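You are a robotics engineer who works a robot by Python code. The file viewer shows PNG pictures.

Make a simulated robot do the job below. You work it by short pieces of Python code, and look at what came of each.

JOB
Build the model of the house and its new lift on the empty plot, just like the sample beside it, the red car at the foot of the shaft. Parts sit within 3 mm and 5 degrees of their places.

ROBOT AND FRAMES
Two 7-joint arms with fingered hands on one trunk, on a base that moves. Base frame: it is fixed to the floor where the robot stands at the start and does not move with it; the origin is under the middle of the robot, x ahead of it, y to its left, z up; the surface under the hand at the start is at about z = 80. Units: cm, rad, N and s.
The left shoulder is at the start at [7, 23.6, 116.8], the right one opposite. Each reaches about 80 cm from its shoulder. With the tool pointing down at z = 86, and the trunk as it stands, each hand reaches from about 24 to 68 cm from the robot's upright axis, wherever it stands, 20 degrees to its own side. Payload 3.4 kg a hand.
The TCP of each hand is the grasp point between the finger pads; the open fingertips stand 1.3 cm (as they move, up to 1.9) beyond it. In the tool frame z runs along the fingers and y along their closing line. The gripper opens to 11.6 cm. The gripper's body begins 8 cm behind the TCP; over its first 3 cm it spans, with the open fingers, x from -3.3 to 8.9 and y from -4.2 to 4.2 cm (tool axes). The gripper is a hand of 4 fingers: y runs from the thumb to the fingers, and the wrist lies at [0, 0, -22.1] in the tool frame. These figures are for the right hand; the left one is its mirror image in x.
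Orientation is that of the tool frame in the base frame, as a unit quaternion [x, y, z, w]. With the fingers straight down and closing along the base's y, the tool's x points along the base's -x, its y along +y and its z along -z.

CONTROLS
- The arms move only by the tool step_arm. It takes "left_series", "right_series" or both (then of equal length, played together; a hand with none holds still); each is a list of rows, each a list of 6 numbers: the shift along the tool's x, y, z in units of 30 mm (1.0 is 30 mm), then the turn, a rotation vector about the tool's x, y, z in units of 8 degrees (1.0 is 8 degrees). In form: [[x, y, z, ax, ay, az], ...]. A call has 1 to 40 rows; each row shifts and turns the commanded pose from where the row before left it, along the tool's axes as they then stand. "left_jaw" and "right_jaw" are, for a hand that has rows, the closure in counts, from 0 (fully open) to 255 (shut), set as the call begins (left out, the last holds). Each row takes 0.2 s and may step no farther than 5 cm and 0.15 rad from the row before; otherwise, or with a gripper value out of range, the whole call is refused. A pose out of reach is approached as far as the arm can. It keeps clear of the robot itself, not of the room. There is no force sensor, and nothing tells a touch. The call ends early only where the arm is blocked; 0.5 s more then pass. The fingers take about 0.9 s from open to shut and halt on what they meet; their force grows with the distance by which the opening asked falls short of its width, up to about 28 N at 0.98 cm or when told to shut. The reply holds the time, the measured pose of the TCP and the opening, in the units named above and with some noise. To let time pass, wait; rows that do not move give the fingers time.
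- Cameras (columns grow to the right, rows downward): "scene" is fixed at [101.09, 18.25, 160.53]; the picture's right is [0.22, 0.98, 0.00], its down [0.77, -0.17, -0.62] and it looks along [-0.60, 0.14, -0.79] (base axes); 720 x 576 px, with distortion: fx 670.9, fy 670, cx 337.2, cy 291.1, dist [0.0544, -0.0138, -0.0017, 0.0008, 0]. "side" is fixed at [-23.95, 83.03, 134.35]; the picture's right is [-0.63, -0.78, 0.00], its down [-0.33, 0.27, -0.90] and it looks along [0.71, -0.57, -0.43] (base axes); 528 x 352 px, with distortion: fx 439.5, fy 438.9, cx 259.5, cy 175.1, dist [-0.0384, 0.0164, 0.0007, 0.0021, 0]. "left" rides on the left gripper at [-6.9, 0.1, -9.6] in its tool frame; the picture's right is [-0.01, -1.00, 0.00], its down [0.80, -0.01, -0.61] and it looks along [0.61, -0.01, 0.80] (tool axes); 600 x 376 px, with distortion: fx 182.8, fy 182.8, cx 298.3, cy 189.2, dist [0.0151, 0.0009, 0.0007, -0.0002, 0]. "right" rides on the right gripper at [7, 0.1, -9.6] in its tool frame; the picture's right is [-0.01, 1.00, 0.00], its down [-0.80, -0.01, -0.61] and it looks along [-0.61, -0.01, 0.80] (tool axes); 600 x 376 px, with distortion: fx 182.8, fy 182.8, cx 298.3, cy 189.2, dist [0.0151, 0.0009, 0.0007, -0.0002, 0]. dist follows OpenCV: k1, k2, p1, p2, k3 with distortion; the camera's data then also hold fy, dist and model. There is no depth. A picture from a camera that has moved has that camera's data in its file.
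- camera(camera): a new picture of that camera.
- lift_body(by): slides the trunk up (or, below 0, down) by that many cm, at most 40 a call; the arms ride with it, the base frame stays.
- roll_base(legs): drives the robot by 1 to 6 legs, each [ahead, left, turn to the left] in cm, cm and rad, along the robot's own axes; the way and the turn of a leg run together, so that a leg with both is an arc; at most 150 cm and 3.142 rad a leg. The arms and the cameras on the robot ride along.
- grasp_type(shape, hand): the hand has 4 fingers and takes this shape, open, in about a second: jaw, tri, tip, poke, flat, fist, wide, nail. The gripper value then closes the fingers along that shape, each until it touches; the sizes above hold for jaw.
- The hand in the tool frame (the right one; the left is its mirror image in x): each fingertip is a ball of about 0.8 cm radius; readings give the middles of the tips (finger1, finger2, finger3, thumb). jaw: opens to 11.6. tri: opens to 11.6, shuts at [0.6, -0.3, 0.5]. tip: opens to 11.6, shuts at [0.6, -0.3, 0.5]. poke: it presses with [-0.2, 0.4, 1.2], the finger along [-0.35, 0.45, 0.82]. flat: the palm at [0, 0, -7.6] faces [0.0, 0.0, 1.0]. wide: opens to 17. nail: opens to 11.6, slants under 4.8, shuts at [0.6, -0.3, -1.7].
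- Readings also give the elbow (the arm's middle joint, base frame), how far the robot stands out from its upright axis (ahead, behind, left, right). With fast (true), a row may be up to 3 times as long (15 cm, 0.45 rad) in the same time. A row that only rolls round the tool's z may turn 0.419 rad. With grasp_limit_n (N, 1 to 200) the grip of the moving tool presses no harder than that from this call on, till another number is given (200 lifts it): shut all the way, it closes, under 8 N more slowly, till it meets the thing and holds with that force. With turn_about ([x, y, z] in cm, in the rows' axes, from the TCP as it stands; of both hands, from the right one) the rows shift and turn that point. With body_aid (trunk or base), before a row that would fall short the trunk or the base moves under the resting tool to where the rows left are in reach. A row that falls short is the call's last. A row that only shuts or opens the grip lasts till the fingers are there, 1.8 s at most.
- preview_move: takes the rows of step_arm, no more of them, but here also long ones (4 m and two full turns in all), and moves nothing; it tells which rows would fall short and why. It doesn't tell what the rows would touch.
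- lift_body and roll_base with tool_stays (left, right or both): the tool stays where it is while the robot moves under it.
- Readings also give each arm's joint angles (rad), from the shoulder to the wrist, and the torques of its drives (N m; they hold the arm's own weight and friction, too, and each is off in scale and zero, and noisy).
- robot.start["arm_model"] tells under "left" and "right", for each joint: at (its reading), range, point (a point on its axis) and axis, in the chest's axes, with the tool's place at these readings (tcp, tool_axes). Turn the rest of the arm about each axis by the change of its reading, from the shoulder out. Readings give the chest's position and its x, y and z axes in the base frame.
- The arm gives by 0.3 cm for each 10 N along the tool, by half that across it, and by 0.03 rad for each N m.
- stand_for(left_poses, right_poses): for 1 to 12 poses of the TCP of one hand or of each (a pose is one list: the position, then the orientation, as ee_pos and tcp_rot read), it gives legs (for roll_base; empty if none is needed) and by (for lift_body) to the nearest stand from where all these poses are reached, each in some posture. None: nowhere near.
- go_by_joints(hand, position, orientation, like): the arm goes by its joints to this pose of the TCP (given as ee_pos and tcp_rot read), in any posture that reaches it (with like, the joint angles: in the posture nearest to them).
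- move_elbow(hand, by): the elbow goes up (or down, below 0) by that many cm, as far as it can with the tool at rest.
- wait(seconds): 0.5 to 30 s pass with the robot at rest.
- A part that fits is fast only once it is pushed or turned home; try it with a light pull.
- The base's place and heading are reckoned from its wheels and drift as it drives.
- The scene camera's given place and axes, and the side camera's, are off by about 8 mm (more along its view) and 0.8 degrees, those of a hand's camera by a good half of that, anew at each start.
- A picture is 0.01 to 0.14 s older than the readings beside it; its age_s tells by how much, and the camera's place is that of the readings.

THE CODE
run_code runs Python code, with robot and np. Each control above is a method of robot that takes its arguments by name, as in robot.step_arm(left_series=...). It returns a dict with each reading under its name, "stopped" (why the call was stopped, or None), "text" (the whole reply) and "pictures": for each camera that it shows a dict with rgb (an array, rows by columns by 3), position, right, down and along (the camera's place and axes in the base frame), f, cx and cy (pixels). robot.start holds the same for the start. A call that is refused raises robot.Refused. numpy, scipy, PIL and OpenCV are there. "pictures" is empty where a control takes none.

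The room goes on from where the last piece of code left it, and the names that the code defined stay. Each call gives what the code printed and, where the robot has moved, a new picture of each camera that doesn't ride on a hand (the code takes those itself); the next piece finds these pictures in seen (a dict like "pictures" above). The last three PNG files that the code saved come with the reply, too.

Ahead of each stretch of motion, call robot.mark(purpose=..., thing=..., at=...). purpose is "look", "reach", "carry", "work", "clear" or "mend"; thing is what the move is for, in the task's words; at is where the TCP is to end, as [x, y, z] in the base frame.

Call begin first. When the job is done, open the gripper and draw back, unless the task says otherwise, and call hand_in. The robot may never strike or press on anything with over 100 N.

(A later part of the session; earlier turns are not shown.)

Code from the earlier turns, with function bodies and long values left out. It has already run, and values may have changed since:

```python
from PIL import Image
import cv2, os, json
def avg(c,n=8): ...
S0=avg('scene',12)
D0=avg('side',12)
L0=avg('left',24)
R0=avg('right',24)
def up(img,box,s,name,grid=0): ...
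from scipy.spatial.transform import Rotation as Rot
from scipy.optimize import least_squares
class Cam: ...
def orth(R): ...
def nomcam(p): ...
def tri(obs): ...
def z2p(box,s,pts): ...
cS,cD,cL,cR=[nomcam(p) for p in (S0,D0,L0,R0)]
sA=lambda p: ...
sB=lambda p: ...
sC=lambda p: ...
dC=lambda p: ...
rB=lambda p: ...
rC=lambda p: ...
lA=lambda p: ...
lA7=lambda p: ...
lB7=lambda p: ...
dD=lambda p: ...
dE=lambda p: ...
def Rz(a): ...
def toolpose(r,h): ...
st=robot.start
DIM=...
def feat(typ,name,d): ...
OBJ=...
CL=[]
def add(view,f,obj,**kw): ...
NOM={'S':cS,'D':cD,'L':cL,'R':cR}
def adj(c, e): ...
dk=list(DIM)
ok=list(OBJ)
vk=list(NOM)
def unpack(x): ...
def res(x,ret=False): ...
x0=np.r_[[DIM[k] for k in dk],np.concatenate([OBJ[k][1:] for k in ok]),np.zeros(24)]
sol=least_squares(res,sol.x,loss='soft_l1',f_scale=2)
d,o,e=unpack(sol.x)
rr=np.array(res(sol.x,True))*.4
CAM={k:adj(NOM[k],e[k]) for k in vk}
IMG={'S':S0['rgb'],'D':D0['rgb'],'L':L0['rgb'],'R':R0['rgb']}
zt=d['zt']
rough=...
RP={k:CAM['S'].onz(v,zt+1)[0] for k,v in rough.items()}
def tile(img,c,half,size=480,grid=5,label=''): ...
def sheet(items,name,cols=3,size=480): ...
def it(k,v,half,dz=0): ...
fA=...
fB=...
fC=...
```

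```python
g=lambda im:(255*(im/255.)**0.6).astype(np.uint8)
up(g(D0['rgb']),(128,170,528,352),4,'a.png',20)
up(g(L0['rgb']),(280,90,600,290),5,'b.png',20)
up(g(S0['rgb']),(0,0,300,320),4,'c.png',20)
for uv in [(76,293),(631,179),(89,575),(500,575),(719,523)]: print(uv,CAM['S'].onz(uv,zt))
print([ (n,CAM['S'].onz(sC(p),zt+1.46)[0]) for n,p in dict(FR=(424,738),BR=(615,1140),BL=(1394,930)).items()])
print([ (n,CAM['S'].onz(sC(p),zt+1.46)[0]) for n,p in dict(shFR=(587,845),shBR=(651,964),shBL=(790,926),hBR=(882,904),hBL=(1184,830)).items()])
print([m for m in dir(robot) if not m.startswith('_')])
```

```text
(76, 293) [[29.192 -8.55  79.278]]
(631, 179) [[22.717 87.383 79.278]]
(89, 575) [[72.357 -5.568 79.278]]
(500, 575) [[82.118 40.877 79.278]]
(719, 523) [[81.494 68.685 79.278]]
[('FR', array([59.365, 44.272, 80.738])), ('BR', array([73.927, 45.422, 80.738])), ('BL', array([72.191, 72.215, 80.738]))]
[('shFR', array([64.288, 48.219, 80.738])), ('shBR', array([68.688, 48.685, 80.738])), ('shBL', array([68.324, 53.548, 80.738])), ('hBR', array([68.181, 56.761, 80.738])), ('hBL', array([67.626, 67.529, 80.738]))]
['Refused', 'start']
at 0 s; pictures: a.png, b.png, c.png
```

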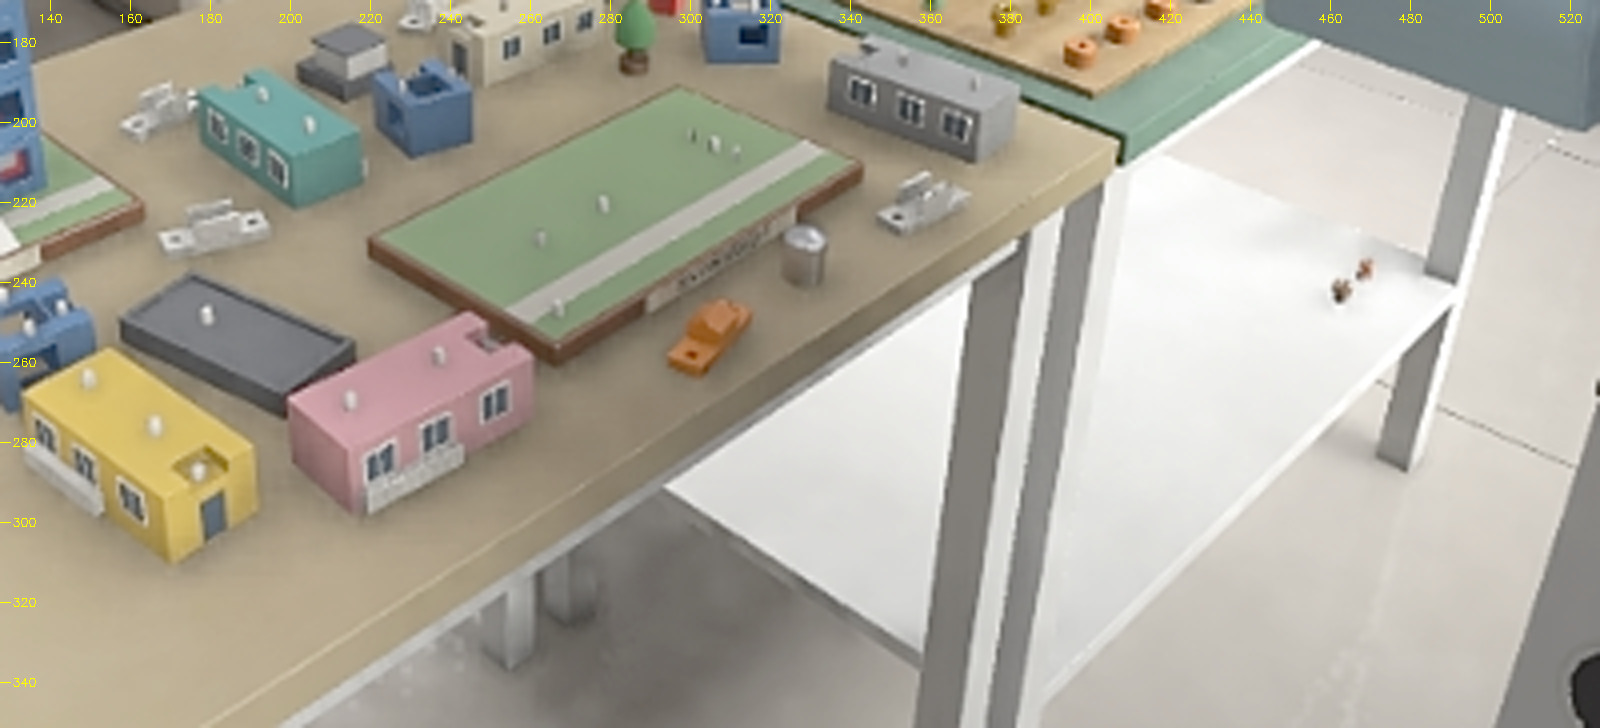

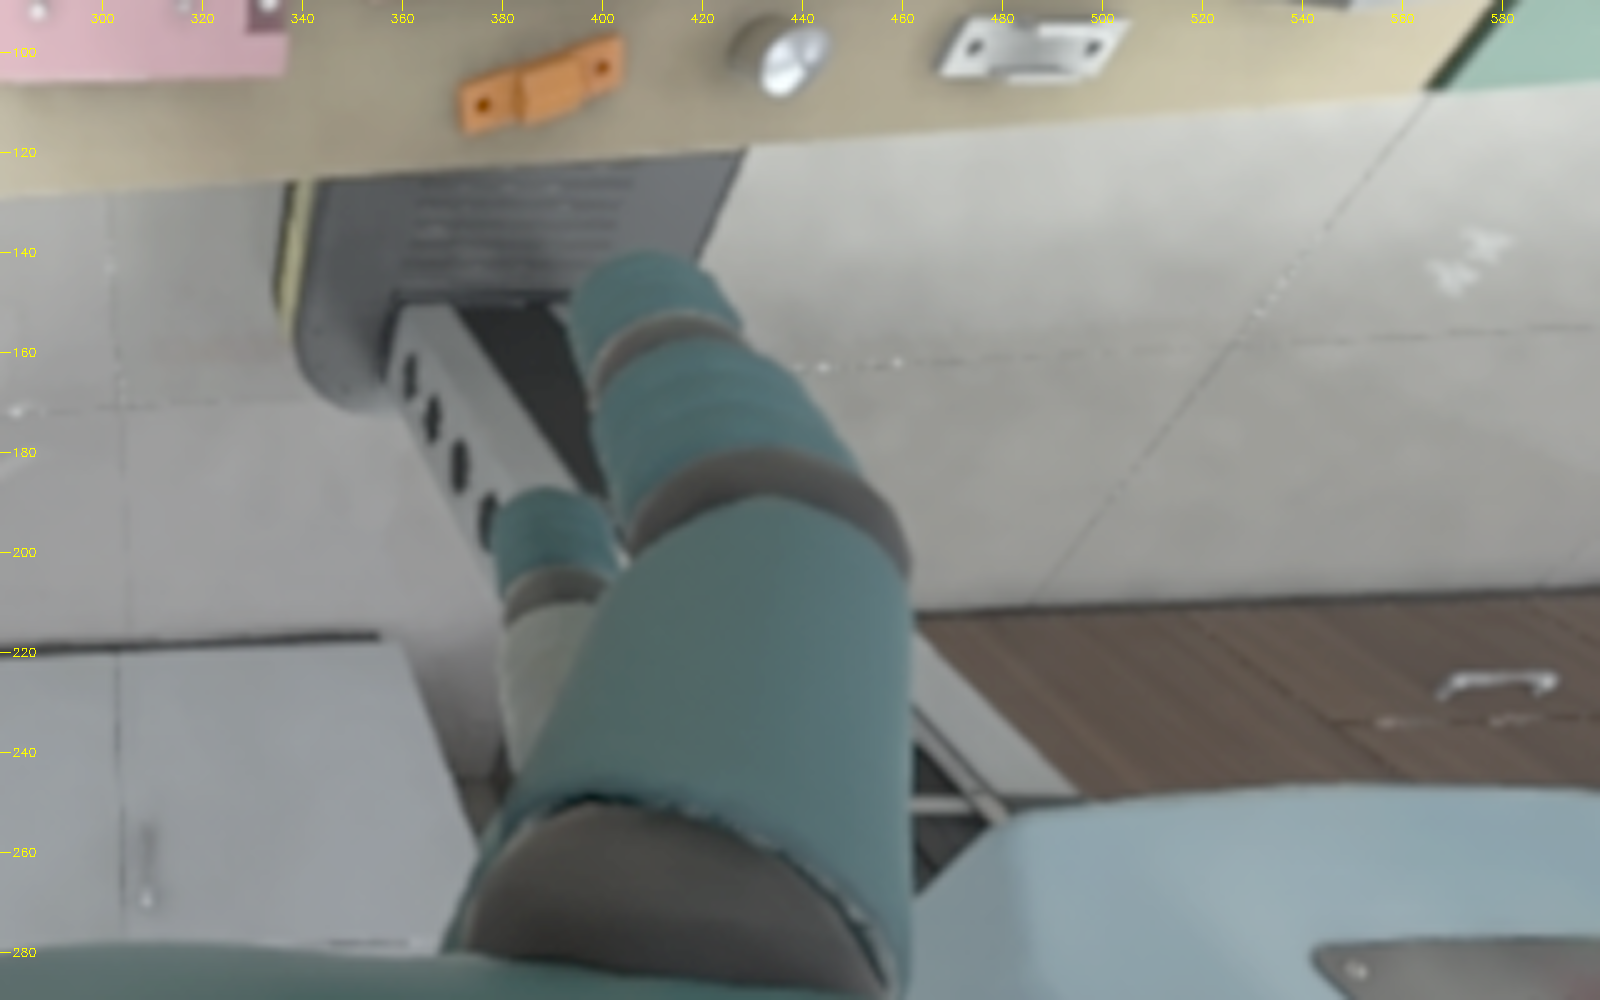

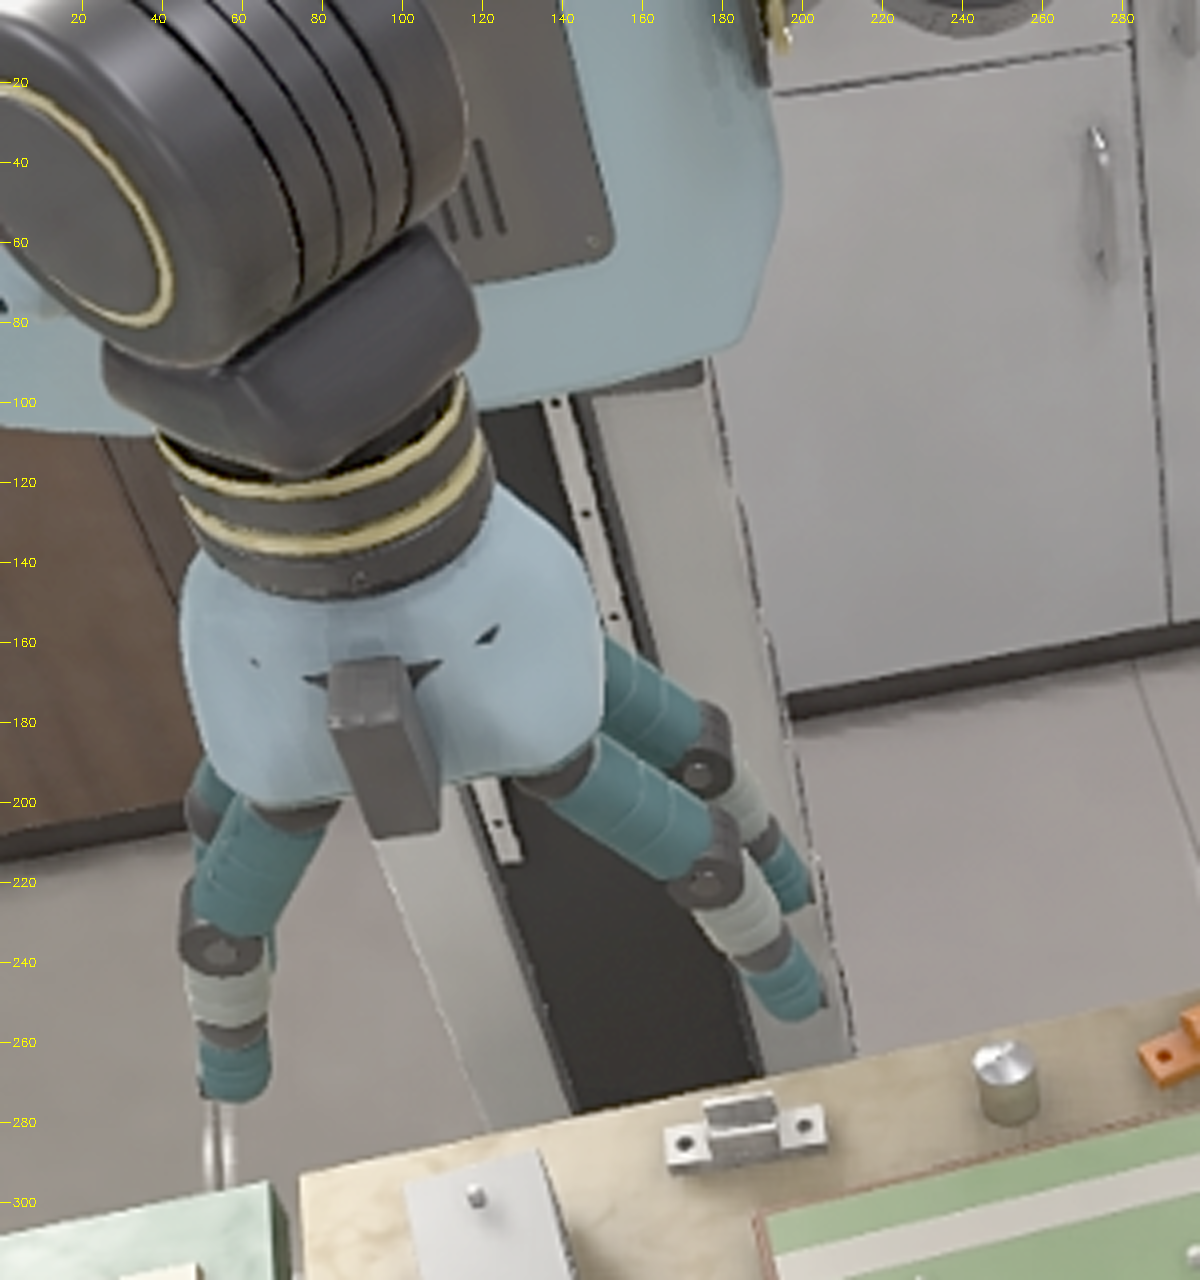

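```python
def T(name,*obs):
    X,r=tri([(CAM[v],uv) for v,uv in obs]); print(name,X-[0,0,zt],r); return X
h1=T('b1 h+y',('S',fA((360,218))),('D',fA((664,314))),('L',fA((1050,264))))
h2=T('b1 h-y',('S',fA((121,255))),('L',fA((1287,265))))
print(np.linalg.norm(h1-h2))
h1=T('b3 h+y',('S',fA((374,722))),('D',fA((610,777))),('R',fA((1320,725))))
h2=T('b3 h-y',('S',fA((111,714))),('D',fA((841,725))),('R',fA((1098,662))))
print(np.linalg.norm(h1-h2))
T('b3 rail',('S',fA((327,634))),('D',fA((664,735))))
T('b3 rail2',('S',fA((168,630))),('D',fA((803,700))))
h1=T('or h+y',('S',fA((339,1153))),('D',fA((682,1303))),('L',fA((1068,1260))))
h2=T('or h-y',('S',fA((136,1240))),('L',fA((1302,1185))))
print(np.linalg.norm(h1-h2))
T('or top',('S',fA((265,1116))),('D',fA((772,1238))))
T('car knob',('S',fB((166,108))),('D',fB((742,45))),('R',fB((1170,328))))
T('car c1',('S',fB((345,178))),('D',fB((640,170))))
T('car b',('S',fB((409,292))),('D',fB((640,345))))
print('car top',[CAM['S'].onz(fB(p),zt+3.0)[0] for p in [(52,163),(245,33),(345,178),(155,312)]])
print('car bot',[CAM['S'].onz(fB(p),zt)[0] for p in [(409,292),(229,428)]])
T('cap top',('S',fB((385,668))),('D',fB((633,650))),('R',fB((1335,798))))
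T('cap top2',('S',fB((157,742))),('D',fB((757,592))),('R',fB((1152,820))))
T('cap top3',('S',fB((78,532))),('D',fB((860,643))),('R',fB((1165,657))))
T('cap base',('S',fB((435,787))),('D',fB((587,720))))
print('cap base',[CAM['S'].onz(fB(p),zt+1.1)[0] for p in [(435,787),(155,880),(54,602)]],[CAM['S'].onz(fB(p),zt)[0] for p in [(431,822),(157,916)]])
T('tree top',('S',fB((222,978))),('D',fB((733,1022))),('R',fB((1237,1305))))
T('tree ctr',('S',fB((224,1100))),('D',fB((732,1160))),('R',fB((1225,1225))))
T('tank apex',('S',fC((216,138))),('D',fC((748,150))),('L',fC((1255,300))))
T('roof pin',('S',fC((279,750))),('D',fC((674,683))),('R',fC((1202,770))))
T('roof c1',('S',fC((430,812))),('D',fC((521,697))),('R',fC((1227,840))))
T('roof c2',('S',fC((272,884))),('D',fC((648,610))),('R',fC((1092,886))))
T('roof c3',('S',fC((56,612))),('D',fC((934,733))),('L',lA7((886,298))))
T('roof c4',('S',fC((209,548))),('L',lA7((672,378))))
T('se p',('S',sC((905,367))),('D',fC((1243,1058))))
T('se n',('S',sC((909,444))),('D',fC((1247,1005))))
T('se c',('S',sC((917,341))),('D',fC((1222,1138))))
T('se c2',('S',sC((839,427))),('D',fC((1368,985))))
for k,ps in dict(b2=[(357,1084),(125,1306)],b4=[(852,1144),(597,1260)]).items():
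    q=CAM['S'].onz(np.array([fC(p) for p in ps]),zt+.8); print(k,q,np.linalg.norm(q[0]-q[1]))
```

```text
b1 h+y [31.186 10.49   0.59 ] [array([0.3, 0.3]), array([ 0., -0.]), array([0.2, 0.2])]
b1 h-y [31.141  5.869  0.553] [array([0.2, 0.3]), array([0.2, 0.2])]
4.621614401663604
b3 h+y [55.562 44.496  0.587] [array([ 0.2, -0. ]), array([0.2, 0.1]), array([0.1, 0.2])]
b3 h-y [54.455 40.039  0.561] [array([ 0.2, -0.1]), array([0.3, 0.1]), array([0. , 0.2])]
4.592344754162112
b3 rail [54.419 43.857  1.868] [array([0.4, 0.1]), array([ 0.2, -0. ])]
b3 rail2 [53.807 41.163  1.903] [array([0.5, 0.1]), array([ 0.3, -0. ])]
or h+y [29.02  29.259  0.586] [array([0.2, 0.3]), array([ 0. , -0.1]), array([0.1, 0.2])]
or h-y [30.438 24.871  0.516] [array([0.3, 0.3]), array([0.2, 0.3])]
4.612322880750162
or top [28.467 27.78   1.539] [array([-0.3, -0.2]), array([-0.2,  0.1])]
car knob [62.001 -0.124  4.279] [array([-0.4, -1. ]), array([0.3, 0.5]), array([0.3, 1.1])]
car c1 [62.55   1.392  2.708] [array([0.5, 0.3]), array([ 0.2, -0.1])]
car b [62.532  1.374 -0.154] [array([0., 0.]), array([ 0., -0.])]
car top [array([61.855, -1.513, 82.278]), array([60.83 ,  0.426, 82.278]), array([62.647,  1.396, 82.278]), array([63.69 , -0.503, 82.278])]
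car bot [array([62.603,  1.402, 79.278]), array([63.702, -0.457, 79.278])]
cap top [68.237 27.008  3.194] [array([ 0.1, -0. ]), array([0.1, 0. ]), array([0. , 0.1])]
cap top2 [68.72  23.309  3.322] [array([-0.2, -0.1]), array([0.1, 0.2]), array([0.2, 0.3])]
cap top3 [65.1   22.847  3.209] [array([ 0.4, -0.1]), array([0.5, 0.3]), array([0.2, 0.5])]
cap base [69.446 27.588  1.172] [array([0.2, 0.1]), array([ 0.1, -0. ])]
cap base [array([69.406, 27.576, 80.378]), array([69.964, 23.032, 80.378]), array([65.221, 22.343, 80.378])] [array([69.511, 27.52 , 79.278]), array([70.103, 23.024, 79.278])]
tree top [56.202  8.703  5.478] [array([-1.7, -0.3]), array([-0.3,  0.3]), array([0.7, 0.1])]
tree ctr [56.192  8.52   2.855] [array([-0. , -0.4]), array([0.1, 0.2]), array([-0. ,  0.4])]
tank apex [31.14  18.511  2.574] [array([1.1, 0.7]), array([0.2, 0.1]), array([0.8, 0.5])]
roof pin [46.579 47.479  1.673] [array([ 0.3, -0. ]), array([0.2, 0. ]), array([-0. ,  0.1])]
roof c1 [49.344 51.178  1.222] [array([-0.2,  0.1]), array([0.2, 0.3]), array([0.5, 0.4])]
roof c2 [50.998 45.885  1.397] [array([0.5, 0.2]), array([ 0.3, -0.1]), array([ 0.1, -0.1])]
roof c3 [39.928 42.568  1.364] [array([0.3, 0. ]), array([ 0.4, -0. ]), array([-0.1, -0.2])]
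roof c4 [38.39  47.79   1.393] [array([-0.6, -0.1]), array([-0.5, -0.3])]
se p [49.577 65.393  4.172] [array([ 0.3, -0. ]), array([0.3, 0. ])]
se n [52.361 64.472  3.416] [array([0.2, 0. ]), array([0.1, 0. ])]
se c [48.181 66.511  3.677] [array([-0.6,  0. ]), array([-0.5, -0. ])]
se c2 [51.255 62.351  3.559] [array([0.7, 0. ]), array([0.5, 0. ])]
b2 [[70.849 16.714 80.078]
 [73.377 12.89  80.078]] 4.584638092902725
b4 [[69.547 39.516 80.078]
 [70.567 35.03  80.078]] 4.6008658569007626
at 0 s; pictures: none, as the robot has not moved
```

```python
lib=r'''
import numpy as np, cv2
from PIL import Image
from scipy.spatial.transform import Rotation as Rot
from scipy.ndimage import map_coordinates, gaussian_filter
def boxe(x0,x1,y0,y1,z0,z1,top=True,bot=True,vert=True):
    E=[]; c=[(x0,y0),(x1,y0),(x1,y1),(x0,y1)]
    for i in range(4):
        a,b=c[i],c[(i+1)%4]
        if top: E.append([(*a,z1),(*b,z1)])
        if bot: E.append([(*a,z0),(*b,z0)])
        if vert: E.append([(*a,z0),(*a,z1)])
    return E
def poly(P,closed=True): return [[P[i],P[(i+1)%len(P)]] for i in range(len(P)-(0 if closed else 1))]
def circ(r,z,n=16,x=0,y=0): return poly([(x+r*np.cos(a),y+r*np.sin(a),z) for a in np.arange(n)*2*np.pi/n])
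def geom(typ,d,camloc=None):
    """edges (n,2,3), boxes (m,6)"""
    E=[];B=[]
    if typ in('st','sh'):
        w,l,s,nl=(d['W']/2,d['L']/2,-1,d['nl']) if typ=='st' else (d['SW']/2,d['SL']/2,1,d['snl'])
        h=d['H']; n=d['nw']/2; nd=d['nd']; ye=s*l; yi=s*(l-nl)
        E+=boxe(-w,w,-l,l,0,h,top=False)
        E+=poly([(-w,-ye,h),(w,-ye,h),(w,ye,h),(n,ye,h),(n,yi,h),(-n,yi,h),(-n,ye,h),(-w,ye,h)])
        E+=[[(-n,ye,h-nd),(n,ye,h-nd)]]
        B+=[(-w,w,-l,l,0,h-nd),(-w,-n,-l,l,0,h),(n,w,-l,l,0,h),(-w,w,min(yi,-ye),max(yi,-ye),0,h)]
        if typ=='st': B+=[(-w-.75,-w+.1,-.9,5.1,0,1.15)]
        if typ=='sh':
            q=d['hw']/2; y=d['spy']; E+=poly([(-q,y-q,h),(q,y-q,h),(q,y+q,h),(-q,y+q,h)])
    elif typ=='pl':
        w,l,h=d['PW']/2,d['PL']/2,d['PH']; E+=boxe(-w,w,-l,l,0,h); B+=[(-w,w,-l,l,0,h)]
        w,l=d['GW']/2,d['GL']/2; E+=boxe(-w,w,-l,l,0,h+.03,bot=False,vert=False)
        E+=[[(d['pa'],-l,h+.05),(d['pa'],l,h+.05)],[(d['pb'],-l,h+.05),(d['pb'],l,h+.05)]]
    elif typ in('br','or'):
        w,l,h=d['BW']/2,d['BL']/2,d['BH']; r=d['RL']/2 if typ=='br' else d['OL']/2
        E+=boxe(-w,w,-l,l,0,h,top=False); B+=[(-w,w,-l,l,0,h)]
        for s in(1,-1):
            E+=poly([(-w,s*r,h),(-w,s*l,h),(w,s*l,h),(w,s*r,h)],False)
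            E+=circ(d['hr'],h,8,0,s*d['hs']/2)
            if typ=='br':
                a,b=sorted((s*w,s*(w-d['RT']))); E+=boxe(a,b,-r,r,h,d['RH'],bot=False); B+=[(a,b,-r,r,0,d['RH'])]
        if typ=='or':
            E+=boxe(-d['OW']/2,d['OW']/2,-r,r,h,d['OH'],bot=False,vert=False); B+=[(-w,w,-r,r,0,d['OH']-.3),(-d['OW']/2,d['OW']/2,-r,r,0,d['OH'])]
    elif typ=='roof':
        w,l,h=d['FW']/2,d['FL']/2,d['FH']; E+=boxe(-w,w,-l,l,0,h); B+=[(-w,w,-l,l,0,h)]
        t=d['FT']; E+=boxe(-w+t,w-t,-l+t,l-t,0,h,bot=False,vert=False)
    elif typ=='cap':
        w,l,h=d['SW']/2,d['SL']/2,d['CH']; E+=boxe(-w,w,-l,l,0,h); B+=[(-w,w,-l,l,0,h)]
        q=d['CR']/2; y=d['cy']; z=d['CT']; E+=boxe(-q,q,y-q,y+q,h,z-.2,top=False); B+=[(-q,q,y-q,y+q,0,z)]
        q=d['CP']/2; E+=boxe(-q,q,y-q,y+q,z-.2,z,vert=False); B+=[(-q,q,y-q,y+q,z-.2,z)]
    elif typ=='car':
        w,h=d['KW']/2,d['KH']; E+=boxe(-w,w,-w,w,0,h); B+=[(-w,w,-w,w,0,h)]
        r=d['Kr']; E+=circ(r,d['KT'],10); B+=[(-r*.8,r*.8,-r*.8,r*.8,0,d['KT'])]
    elif typ in('tank','tree'):
        r,h=(d['Tr'],d['TH']) if typ=='tank' else (d['Er'],d['EH'])
        E+=circ(r,0,16)+circ(r,h,16); B+=[(-r*.72,r*.72,-r*.72,r*.72,0,h),(-r*.92,r*.92,-r*.38,r*.38,0,h),(-r*.38,r*.38,-r*.92,r*.92,0,h)]
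        if camloc is not None:
            a=np.arctan2(camloc[1],camloc[0]); b=np.arccos(min(.99,r/np.hypot(*camloc[:2])))
            for s in(1,-1): E.append([(r*np.cos(a+s*b),r*np.sin(a+s*b),0),(r*np.cos(a+s*b),r*np.sin(a+s*b),h)])
            if typ=='tree':
                R=d['ER']; c=np.array([0,0,d['EZ']]); k=d['Ek']; v=(camloc-c)/[1,1,k]; D=np.linalg.norm(v); v=v/D
                u1=np.cross(v,[0,0,1]); u1/=np.linalg.norm(u1); u2=np.cross(v,u1); rr=R*np.sqrt(1-(R/D)**2)
                E+=poly([tuple(c+(v*R*R/D+rr*(np.cos(t)*u1+np.sin(t)*u2))*[1,1,k]) for t in np.arange(20)*np.pi/10])
        if typ=='tree': B+=[(-1,1,-1,1,1.9,4.2)]
    return np.array(E,float),np.array(B,float)
def occluded(P,cpos,solids,caps=(),eps=.03):
    occ=np.zeros(len(P),bool)
    for (R,t,B) in solids:
        p=(P-t)@R; c=(cpos-t)@R; D=c-p; D=np.where(np.abs(D)<1e-9,1e-9,D)
        for b in B:
            lo=b[0::2]+eps; hi=b[1::2]-eps
            t1=(lo-p)/D; t2=(hi-p)/D
            tn=np.minimum(t1,t2).max(1); tf=np.maximum(t1,t2).min(1)
            occ|=(tn<tf)&(tf>0)&(tn<1)
    for (a,b,r) in caps:
        n=max(2,int(np.linalg.norm(b-a)/(r*.5))+1)
        D=cpos-P; L2=(D*D).sum(1)
        for s in np.linspace(0,1,n):
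            c=a+(b-a)*s; u=np.clip(((c-P)*D).sum(1)/L2,0,1)
            occ|=np.linalg.norm(P+D*u[:,None]-c,axis=1)<r
    return occ
def prep(rgb,s=.6): return gaussian_filter(rgb.astype(np.float32),(s,s,0))
def sample(cam,img,objs,d,want=None,caps=(),rad=2.0,step=2.0,sep=2.2,gmin=4.):
    """objs: {name:(typ,R,t)} -> {name:(idx,tt,uv,n,g)}"""
    G={k:geom(ty,d,(cam.pos-t)@R) for k,(ty,R,t) in objs.items()}
    solids=[(objs[k][1],objs[k][2],G[k][1]) for k in objs]
    Hh,Ww=img.shape[:2]; S={}
    for k,(ty,R,t) in objs.items():
        E=G[k][0]@R.T+t
        dep=(E-cam.pos)@cam.R[2]; okk=(dep>2).all(1)
        if not okk.any(): continue
        idx=[];tt=[]
        uv=cam.proj(E.reshape(-1,3)).reshape(-1,2,2); Ln=np.linalg.norm(uv[:,1]-uv[:,0],axis=1)
        for i in np.where(okk)[0]:
            if np.abs(uv[i]).max()>3000: continue
            st=max(step,Ln[i]/40); m=min(1.5,Ln[i]*.5); n=max(1,int((Ln[i]-2*m)/st)+1)
            ts=np.linspace(m,Ln[i]-m,n)/max(Ln[i],1e-6) if n>1 else np.array([.5])
            idx+=[i]*n; tt+=list(ts)
        if not idx: continue
        idx=np.array(idx); tt=np.array(tt); P=E[idx,0]+(E[idx,1]-E[idx,0])*tt[:,None]
        p=cam.proj(P); m=(p[:,0]>4)&(p[:,0]<Ww-5)&(p[:,1]>4)&(p[:,1]<Hh-5)
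        if not m.any(): continue
        idx,tt,P,p=idx[m],tt[m],P[m],p[m]
        m=~occluded(P,cam.pos,solids,caps); idx,tt,P,p=idx[m],tt[m],P[m],p[m]
        if len(idx)==0: continue
        tg=cam.proj(P+(E[idx,1]-E[idx,0])*.01)-p; tg/=np.linalg.norm(tg,axis=1,keepdims=True)+1e-12
        S[k]=(idx,tt,P,p,tg)
    if not S: return {},S
    AP=np.vstack([s[3] for s in S.values()]); AT=np.vstack([s[4] for s in S.values()]); out={}
    offs=np.arange(-rad-1,rad+1.01,.25)
    for k,(idx,tt,P,p,tg) in S.items():
        if want is not None and k not in want: continue
        nr=np.c_[-tg[:,1],tg[:,0]]
        dv=AP[None]-p[:,None]; dn=np.abs((dv*nr[:,None]).sum(2)); dt=np.abs((dv*tg[:,None]).sum(2)); par=np.abs(tg@AT.T)>.85
        bad=((dn>.6)&(dn<sep)&(dt<2.0)&par).any(1)
        prof=0
        for a in(-.7,0,.7):
            q=p[:,None]+nr[:,None]*offs[None,:,None]+tg[:,None]*a
            prof=prof+np.stack([map_coordinates(img[...,c],[q[...,1],q[...,0]],order=1,mode='nearest') for c in range(3)],-1)/3
        g=np.linalg.norm(prof[:,4:]-prof[:,:-4],axis=2); o=offs[2:-2]
        j=np.argmax(g*np.exp(-.5*(o/(rad*1.2))**2),1); ar=np.arange(len(j))
        for _ in range(4):
            j=np.clip(j,1,len(o)-2); j=j+np.where(g[ar,j+1]>g[ar,j],1,np.where(g[ar,j-1]>g[ar,j],-1,0))
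        okk=(j>=2)&(j<len(o)-2)&~bad; j=np.clip(j,2,len(o)-3)
        a,b,c=g[ar,j-2],g[ar,j],g[ar,j+2]; den=a-2*b+c
        off=o[j]+.5*np.clip(.5*(a-c)/np.where(den<-1e-6,den,-1e9),-1,1)
        okk&=(b>gmin)&(den<-.02*b)
        if okk.any(): out[k]=(idx[okk],tt[okk],(p+nr*off[:,None])[okk],nr[okk],b[okk])
    return out,S
def eres(cam,ty,R,t,d,m,E=None):
    idx,tt,uv,nr,g=m
    if E is None: E=geom(ty,d,(cam.pos-t)@R)[0]
    P=(E[idx,0]+(E[idx,1]-E[idx,0])*tt[:,None])@R.T+t
    return ((cam.proj(P)-uv)*nr).sum(1)
def overlay(cam,rgb,objs,d,box,s,caps=(),pts=None):
    x0,y0,x1,y1=[int(v) for v in box]; pad=cv2.copyMakeBorder(rgb,300,300,300,300,cv2.BORDER_CONSTANT)
    im=cv2.resize(pad[y0+300:y1+300,x0+300:x1+300],None,fx=s,fy=s,interpolation=cv2.INTER_CUBIC).copy()
    _,S=sample(cam,rgb.astype(np.float32),objs,d,want=[],caps=caps,step=1.5)
    for k,v in S.items():
        for u in v[3]: cv2.circle(im,(int((u[0]-x0+.5)*s),int((u[1]-y0+.5)*s)),1,(255,0,255),-1)
    if pts is not None:
        for u in cam.proj(pts): cv2.drawMarker(im,(int((u[0]-x0+.5)*s),int((u[1]-y0+.5)*s)),(0,255,255),cv2.MARKER_CROSS,9,1)
    return im
def gn(f,x0,h,iters=4,fs=1.5,nrob=None):
    x=x0.copy()
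    for it in range(iters):
        r=f(x)
        if it%3==0: J=np.stack([(f(x+np.eye(len(x))[i]*h[i])-r)/h[i] for i in range(len(x))],1)
        w=np.ones(len(r)); n=len(r) if nrob is None else nrob
        w[:n]=1/(1+(r[:n]/fs)**2)
        A=J.T@(J*w[:,None]); x=x-np.linalg.solve(A+1e-9*np.eye(len(x)),J.T@(w*r))
    return x,np.linalg.inv(A+1e-9*np.eye(len(x)))
'''
open('lib.py','w').write(lib); exec(lib)
DM={k:float(v) for k,v in d.items()}
DM.update(nl=1.7,snl=1.6,nw=1.95,nd=.7,hw=2.5,GW=14.0,GL=26.0,pa=-4.9,pb=-3.2,BW=1.75,BL=6.1,BH=.6,RL=2.7,RT=.25,RH=1.85,hr=.36,hs=4.6,OL=2.3,OW=1.3,OH=1.55,
 FW=5.5,FL=11.5,FH=1.35,FT=.35,CH=1.15,CR=3.3,cy=-.6,CT=3.25,CP=3.7,KW=2.2,KH=2.9,Kr=.55,KT=4.2,Tr=1.15,TH=2.3,Er=1.0,EH=1.0,ER=1.42,EZ=3.1,Ek=1.3,
 hy=3.46,sy=-7.48,fy=3.46,fpy=2.2,fph=1.67)
PO={k:[OBJ[k][0],*o[k]] for k in o}
def two(a,b): a=np.array(a);b=np.array(b); v=b-a; return [*((a+b)/2),np.arctan2(v[1],v[0])-np.pi/2]
PO['b1']=['br',*two((31.14,5.87),(31.19,10.49))]; PO['b3']=['br',*two((54.455,40.04),(55.56,44.5))]
PO['b2']=['br',*two((73.45,12.87),(70.92,16.7))]; PO['b4']=['br',*two((70.64,35.06),(69.62,39.55))]
PO['orange']=['or',*two((30.44,24.87),(29.02,29.26))]
PO['car']=['car',62.2,-.05,np.radians(28.5)]; PO['cap']=['cap',67.33,24.97,np.radians(-82)]
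PO['tree']=['tree',56.2,8.55,0]; PO['tank']=['tank',31.1,18.5,0]; PO['roof']=['roof',44.66,46.85,np.radians(-73)]
PO['se']=['sh',51.2,65.2,np.radians(-143)]
PO['splot']=['pl',65.8,58.25,np.radians(4)]
def pose3(p,z): return Rz(p[2]),np.array([p[0],p[1],z])
def slot(name,d):  # assembled pose in plot frame
    z=d['PH']; H=d['H']; k=int(name[-1]) if name[-1].isdigit() else 0
    if name[:2]=='st': return 'st',np.array([0,d['hy'],z+k*H])
    if name[:2]=='sh': return 'sh',np.array([0,d['sy'],z+k*H])
    if name[:2]=='br': return ('br' if k<4 else 'or'),np.array([0,(d['hy']+d['pn']+d['sy']+d['sn'])/2,z+(k+1)*H-d['nd']])
    return {'roof':('roof',np.array([0,d['fy'],z+5*H])),'cap':('cap',np.array([0,d['sy'],z+5*H])),'car':('car',np.array([0,d['sy']+d['spy'],z])),
            'tank':('tank',np.array([0,d['fy']+d['fpy'],z+5*H+1.0])),'tree':('tree',np.array([d['tx'],d['ty'],z]))}[name]
SLOTS=[f'{a}{k}' for a in('st','sh','br') for k in range(5)]+['roof','cap','tank','tree']
def world(PO,d):
    W={k:(v[0],*pose3(v[1:],d['zt'])) for k,v in PO.items()}
    _,R,t=W['splot']
    for s in SLOTS:
        ty,p=slot(s,d); W['s_'+s]=(ty,R,t+R@p)
    return W
Wd=world(PO,DM)
Image.fromarray(overlay(CAM['S'],IMG['S'],Wd,DM,(90,230,420,576),4)).save('a.png')
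Image.fromarray(overlay(CAM['S'],IMG['S'],Wd,DM,(360,210,720,520),4)).save('b.png')
Image.fromarray(overlay(CAM['D'],IMG['D'],Wd,DM,(15,110,400,320),4)).save('c.png')
```

```text
at 0 s; pictures: a.png, b.png, c.png
```

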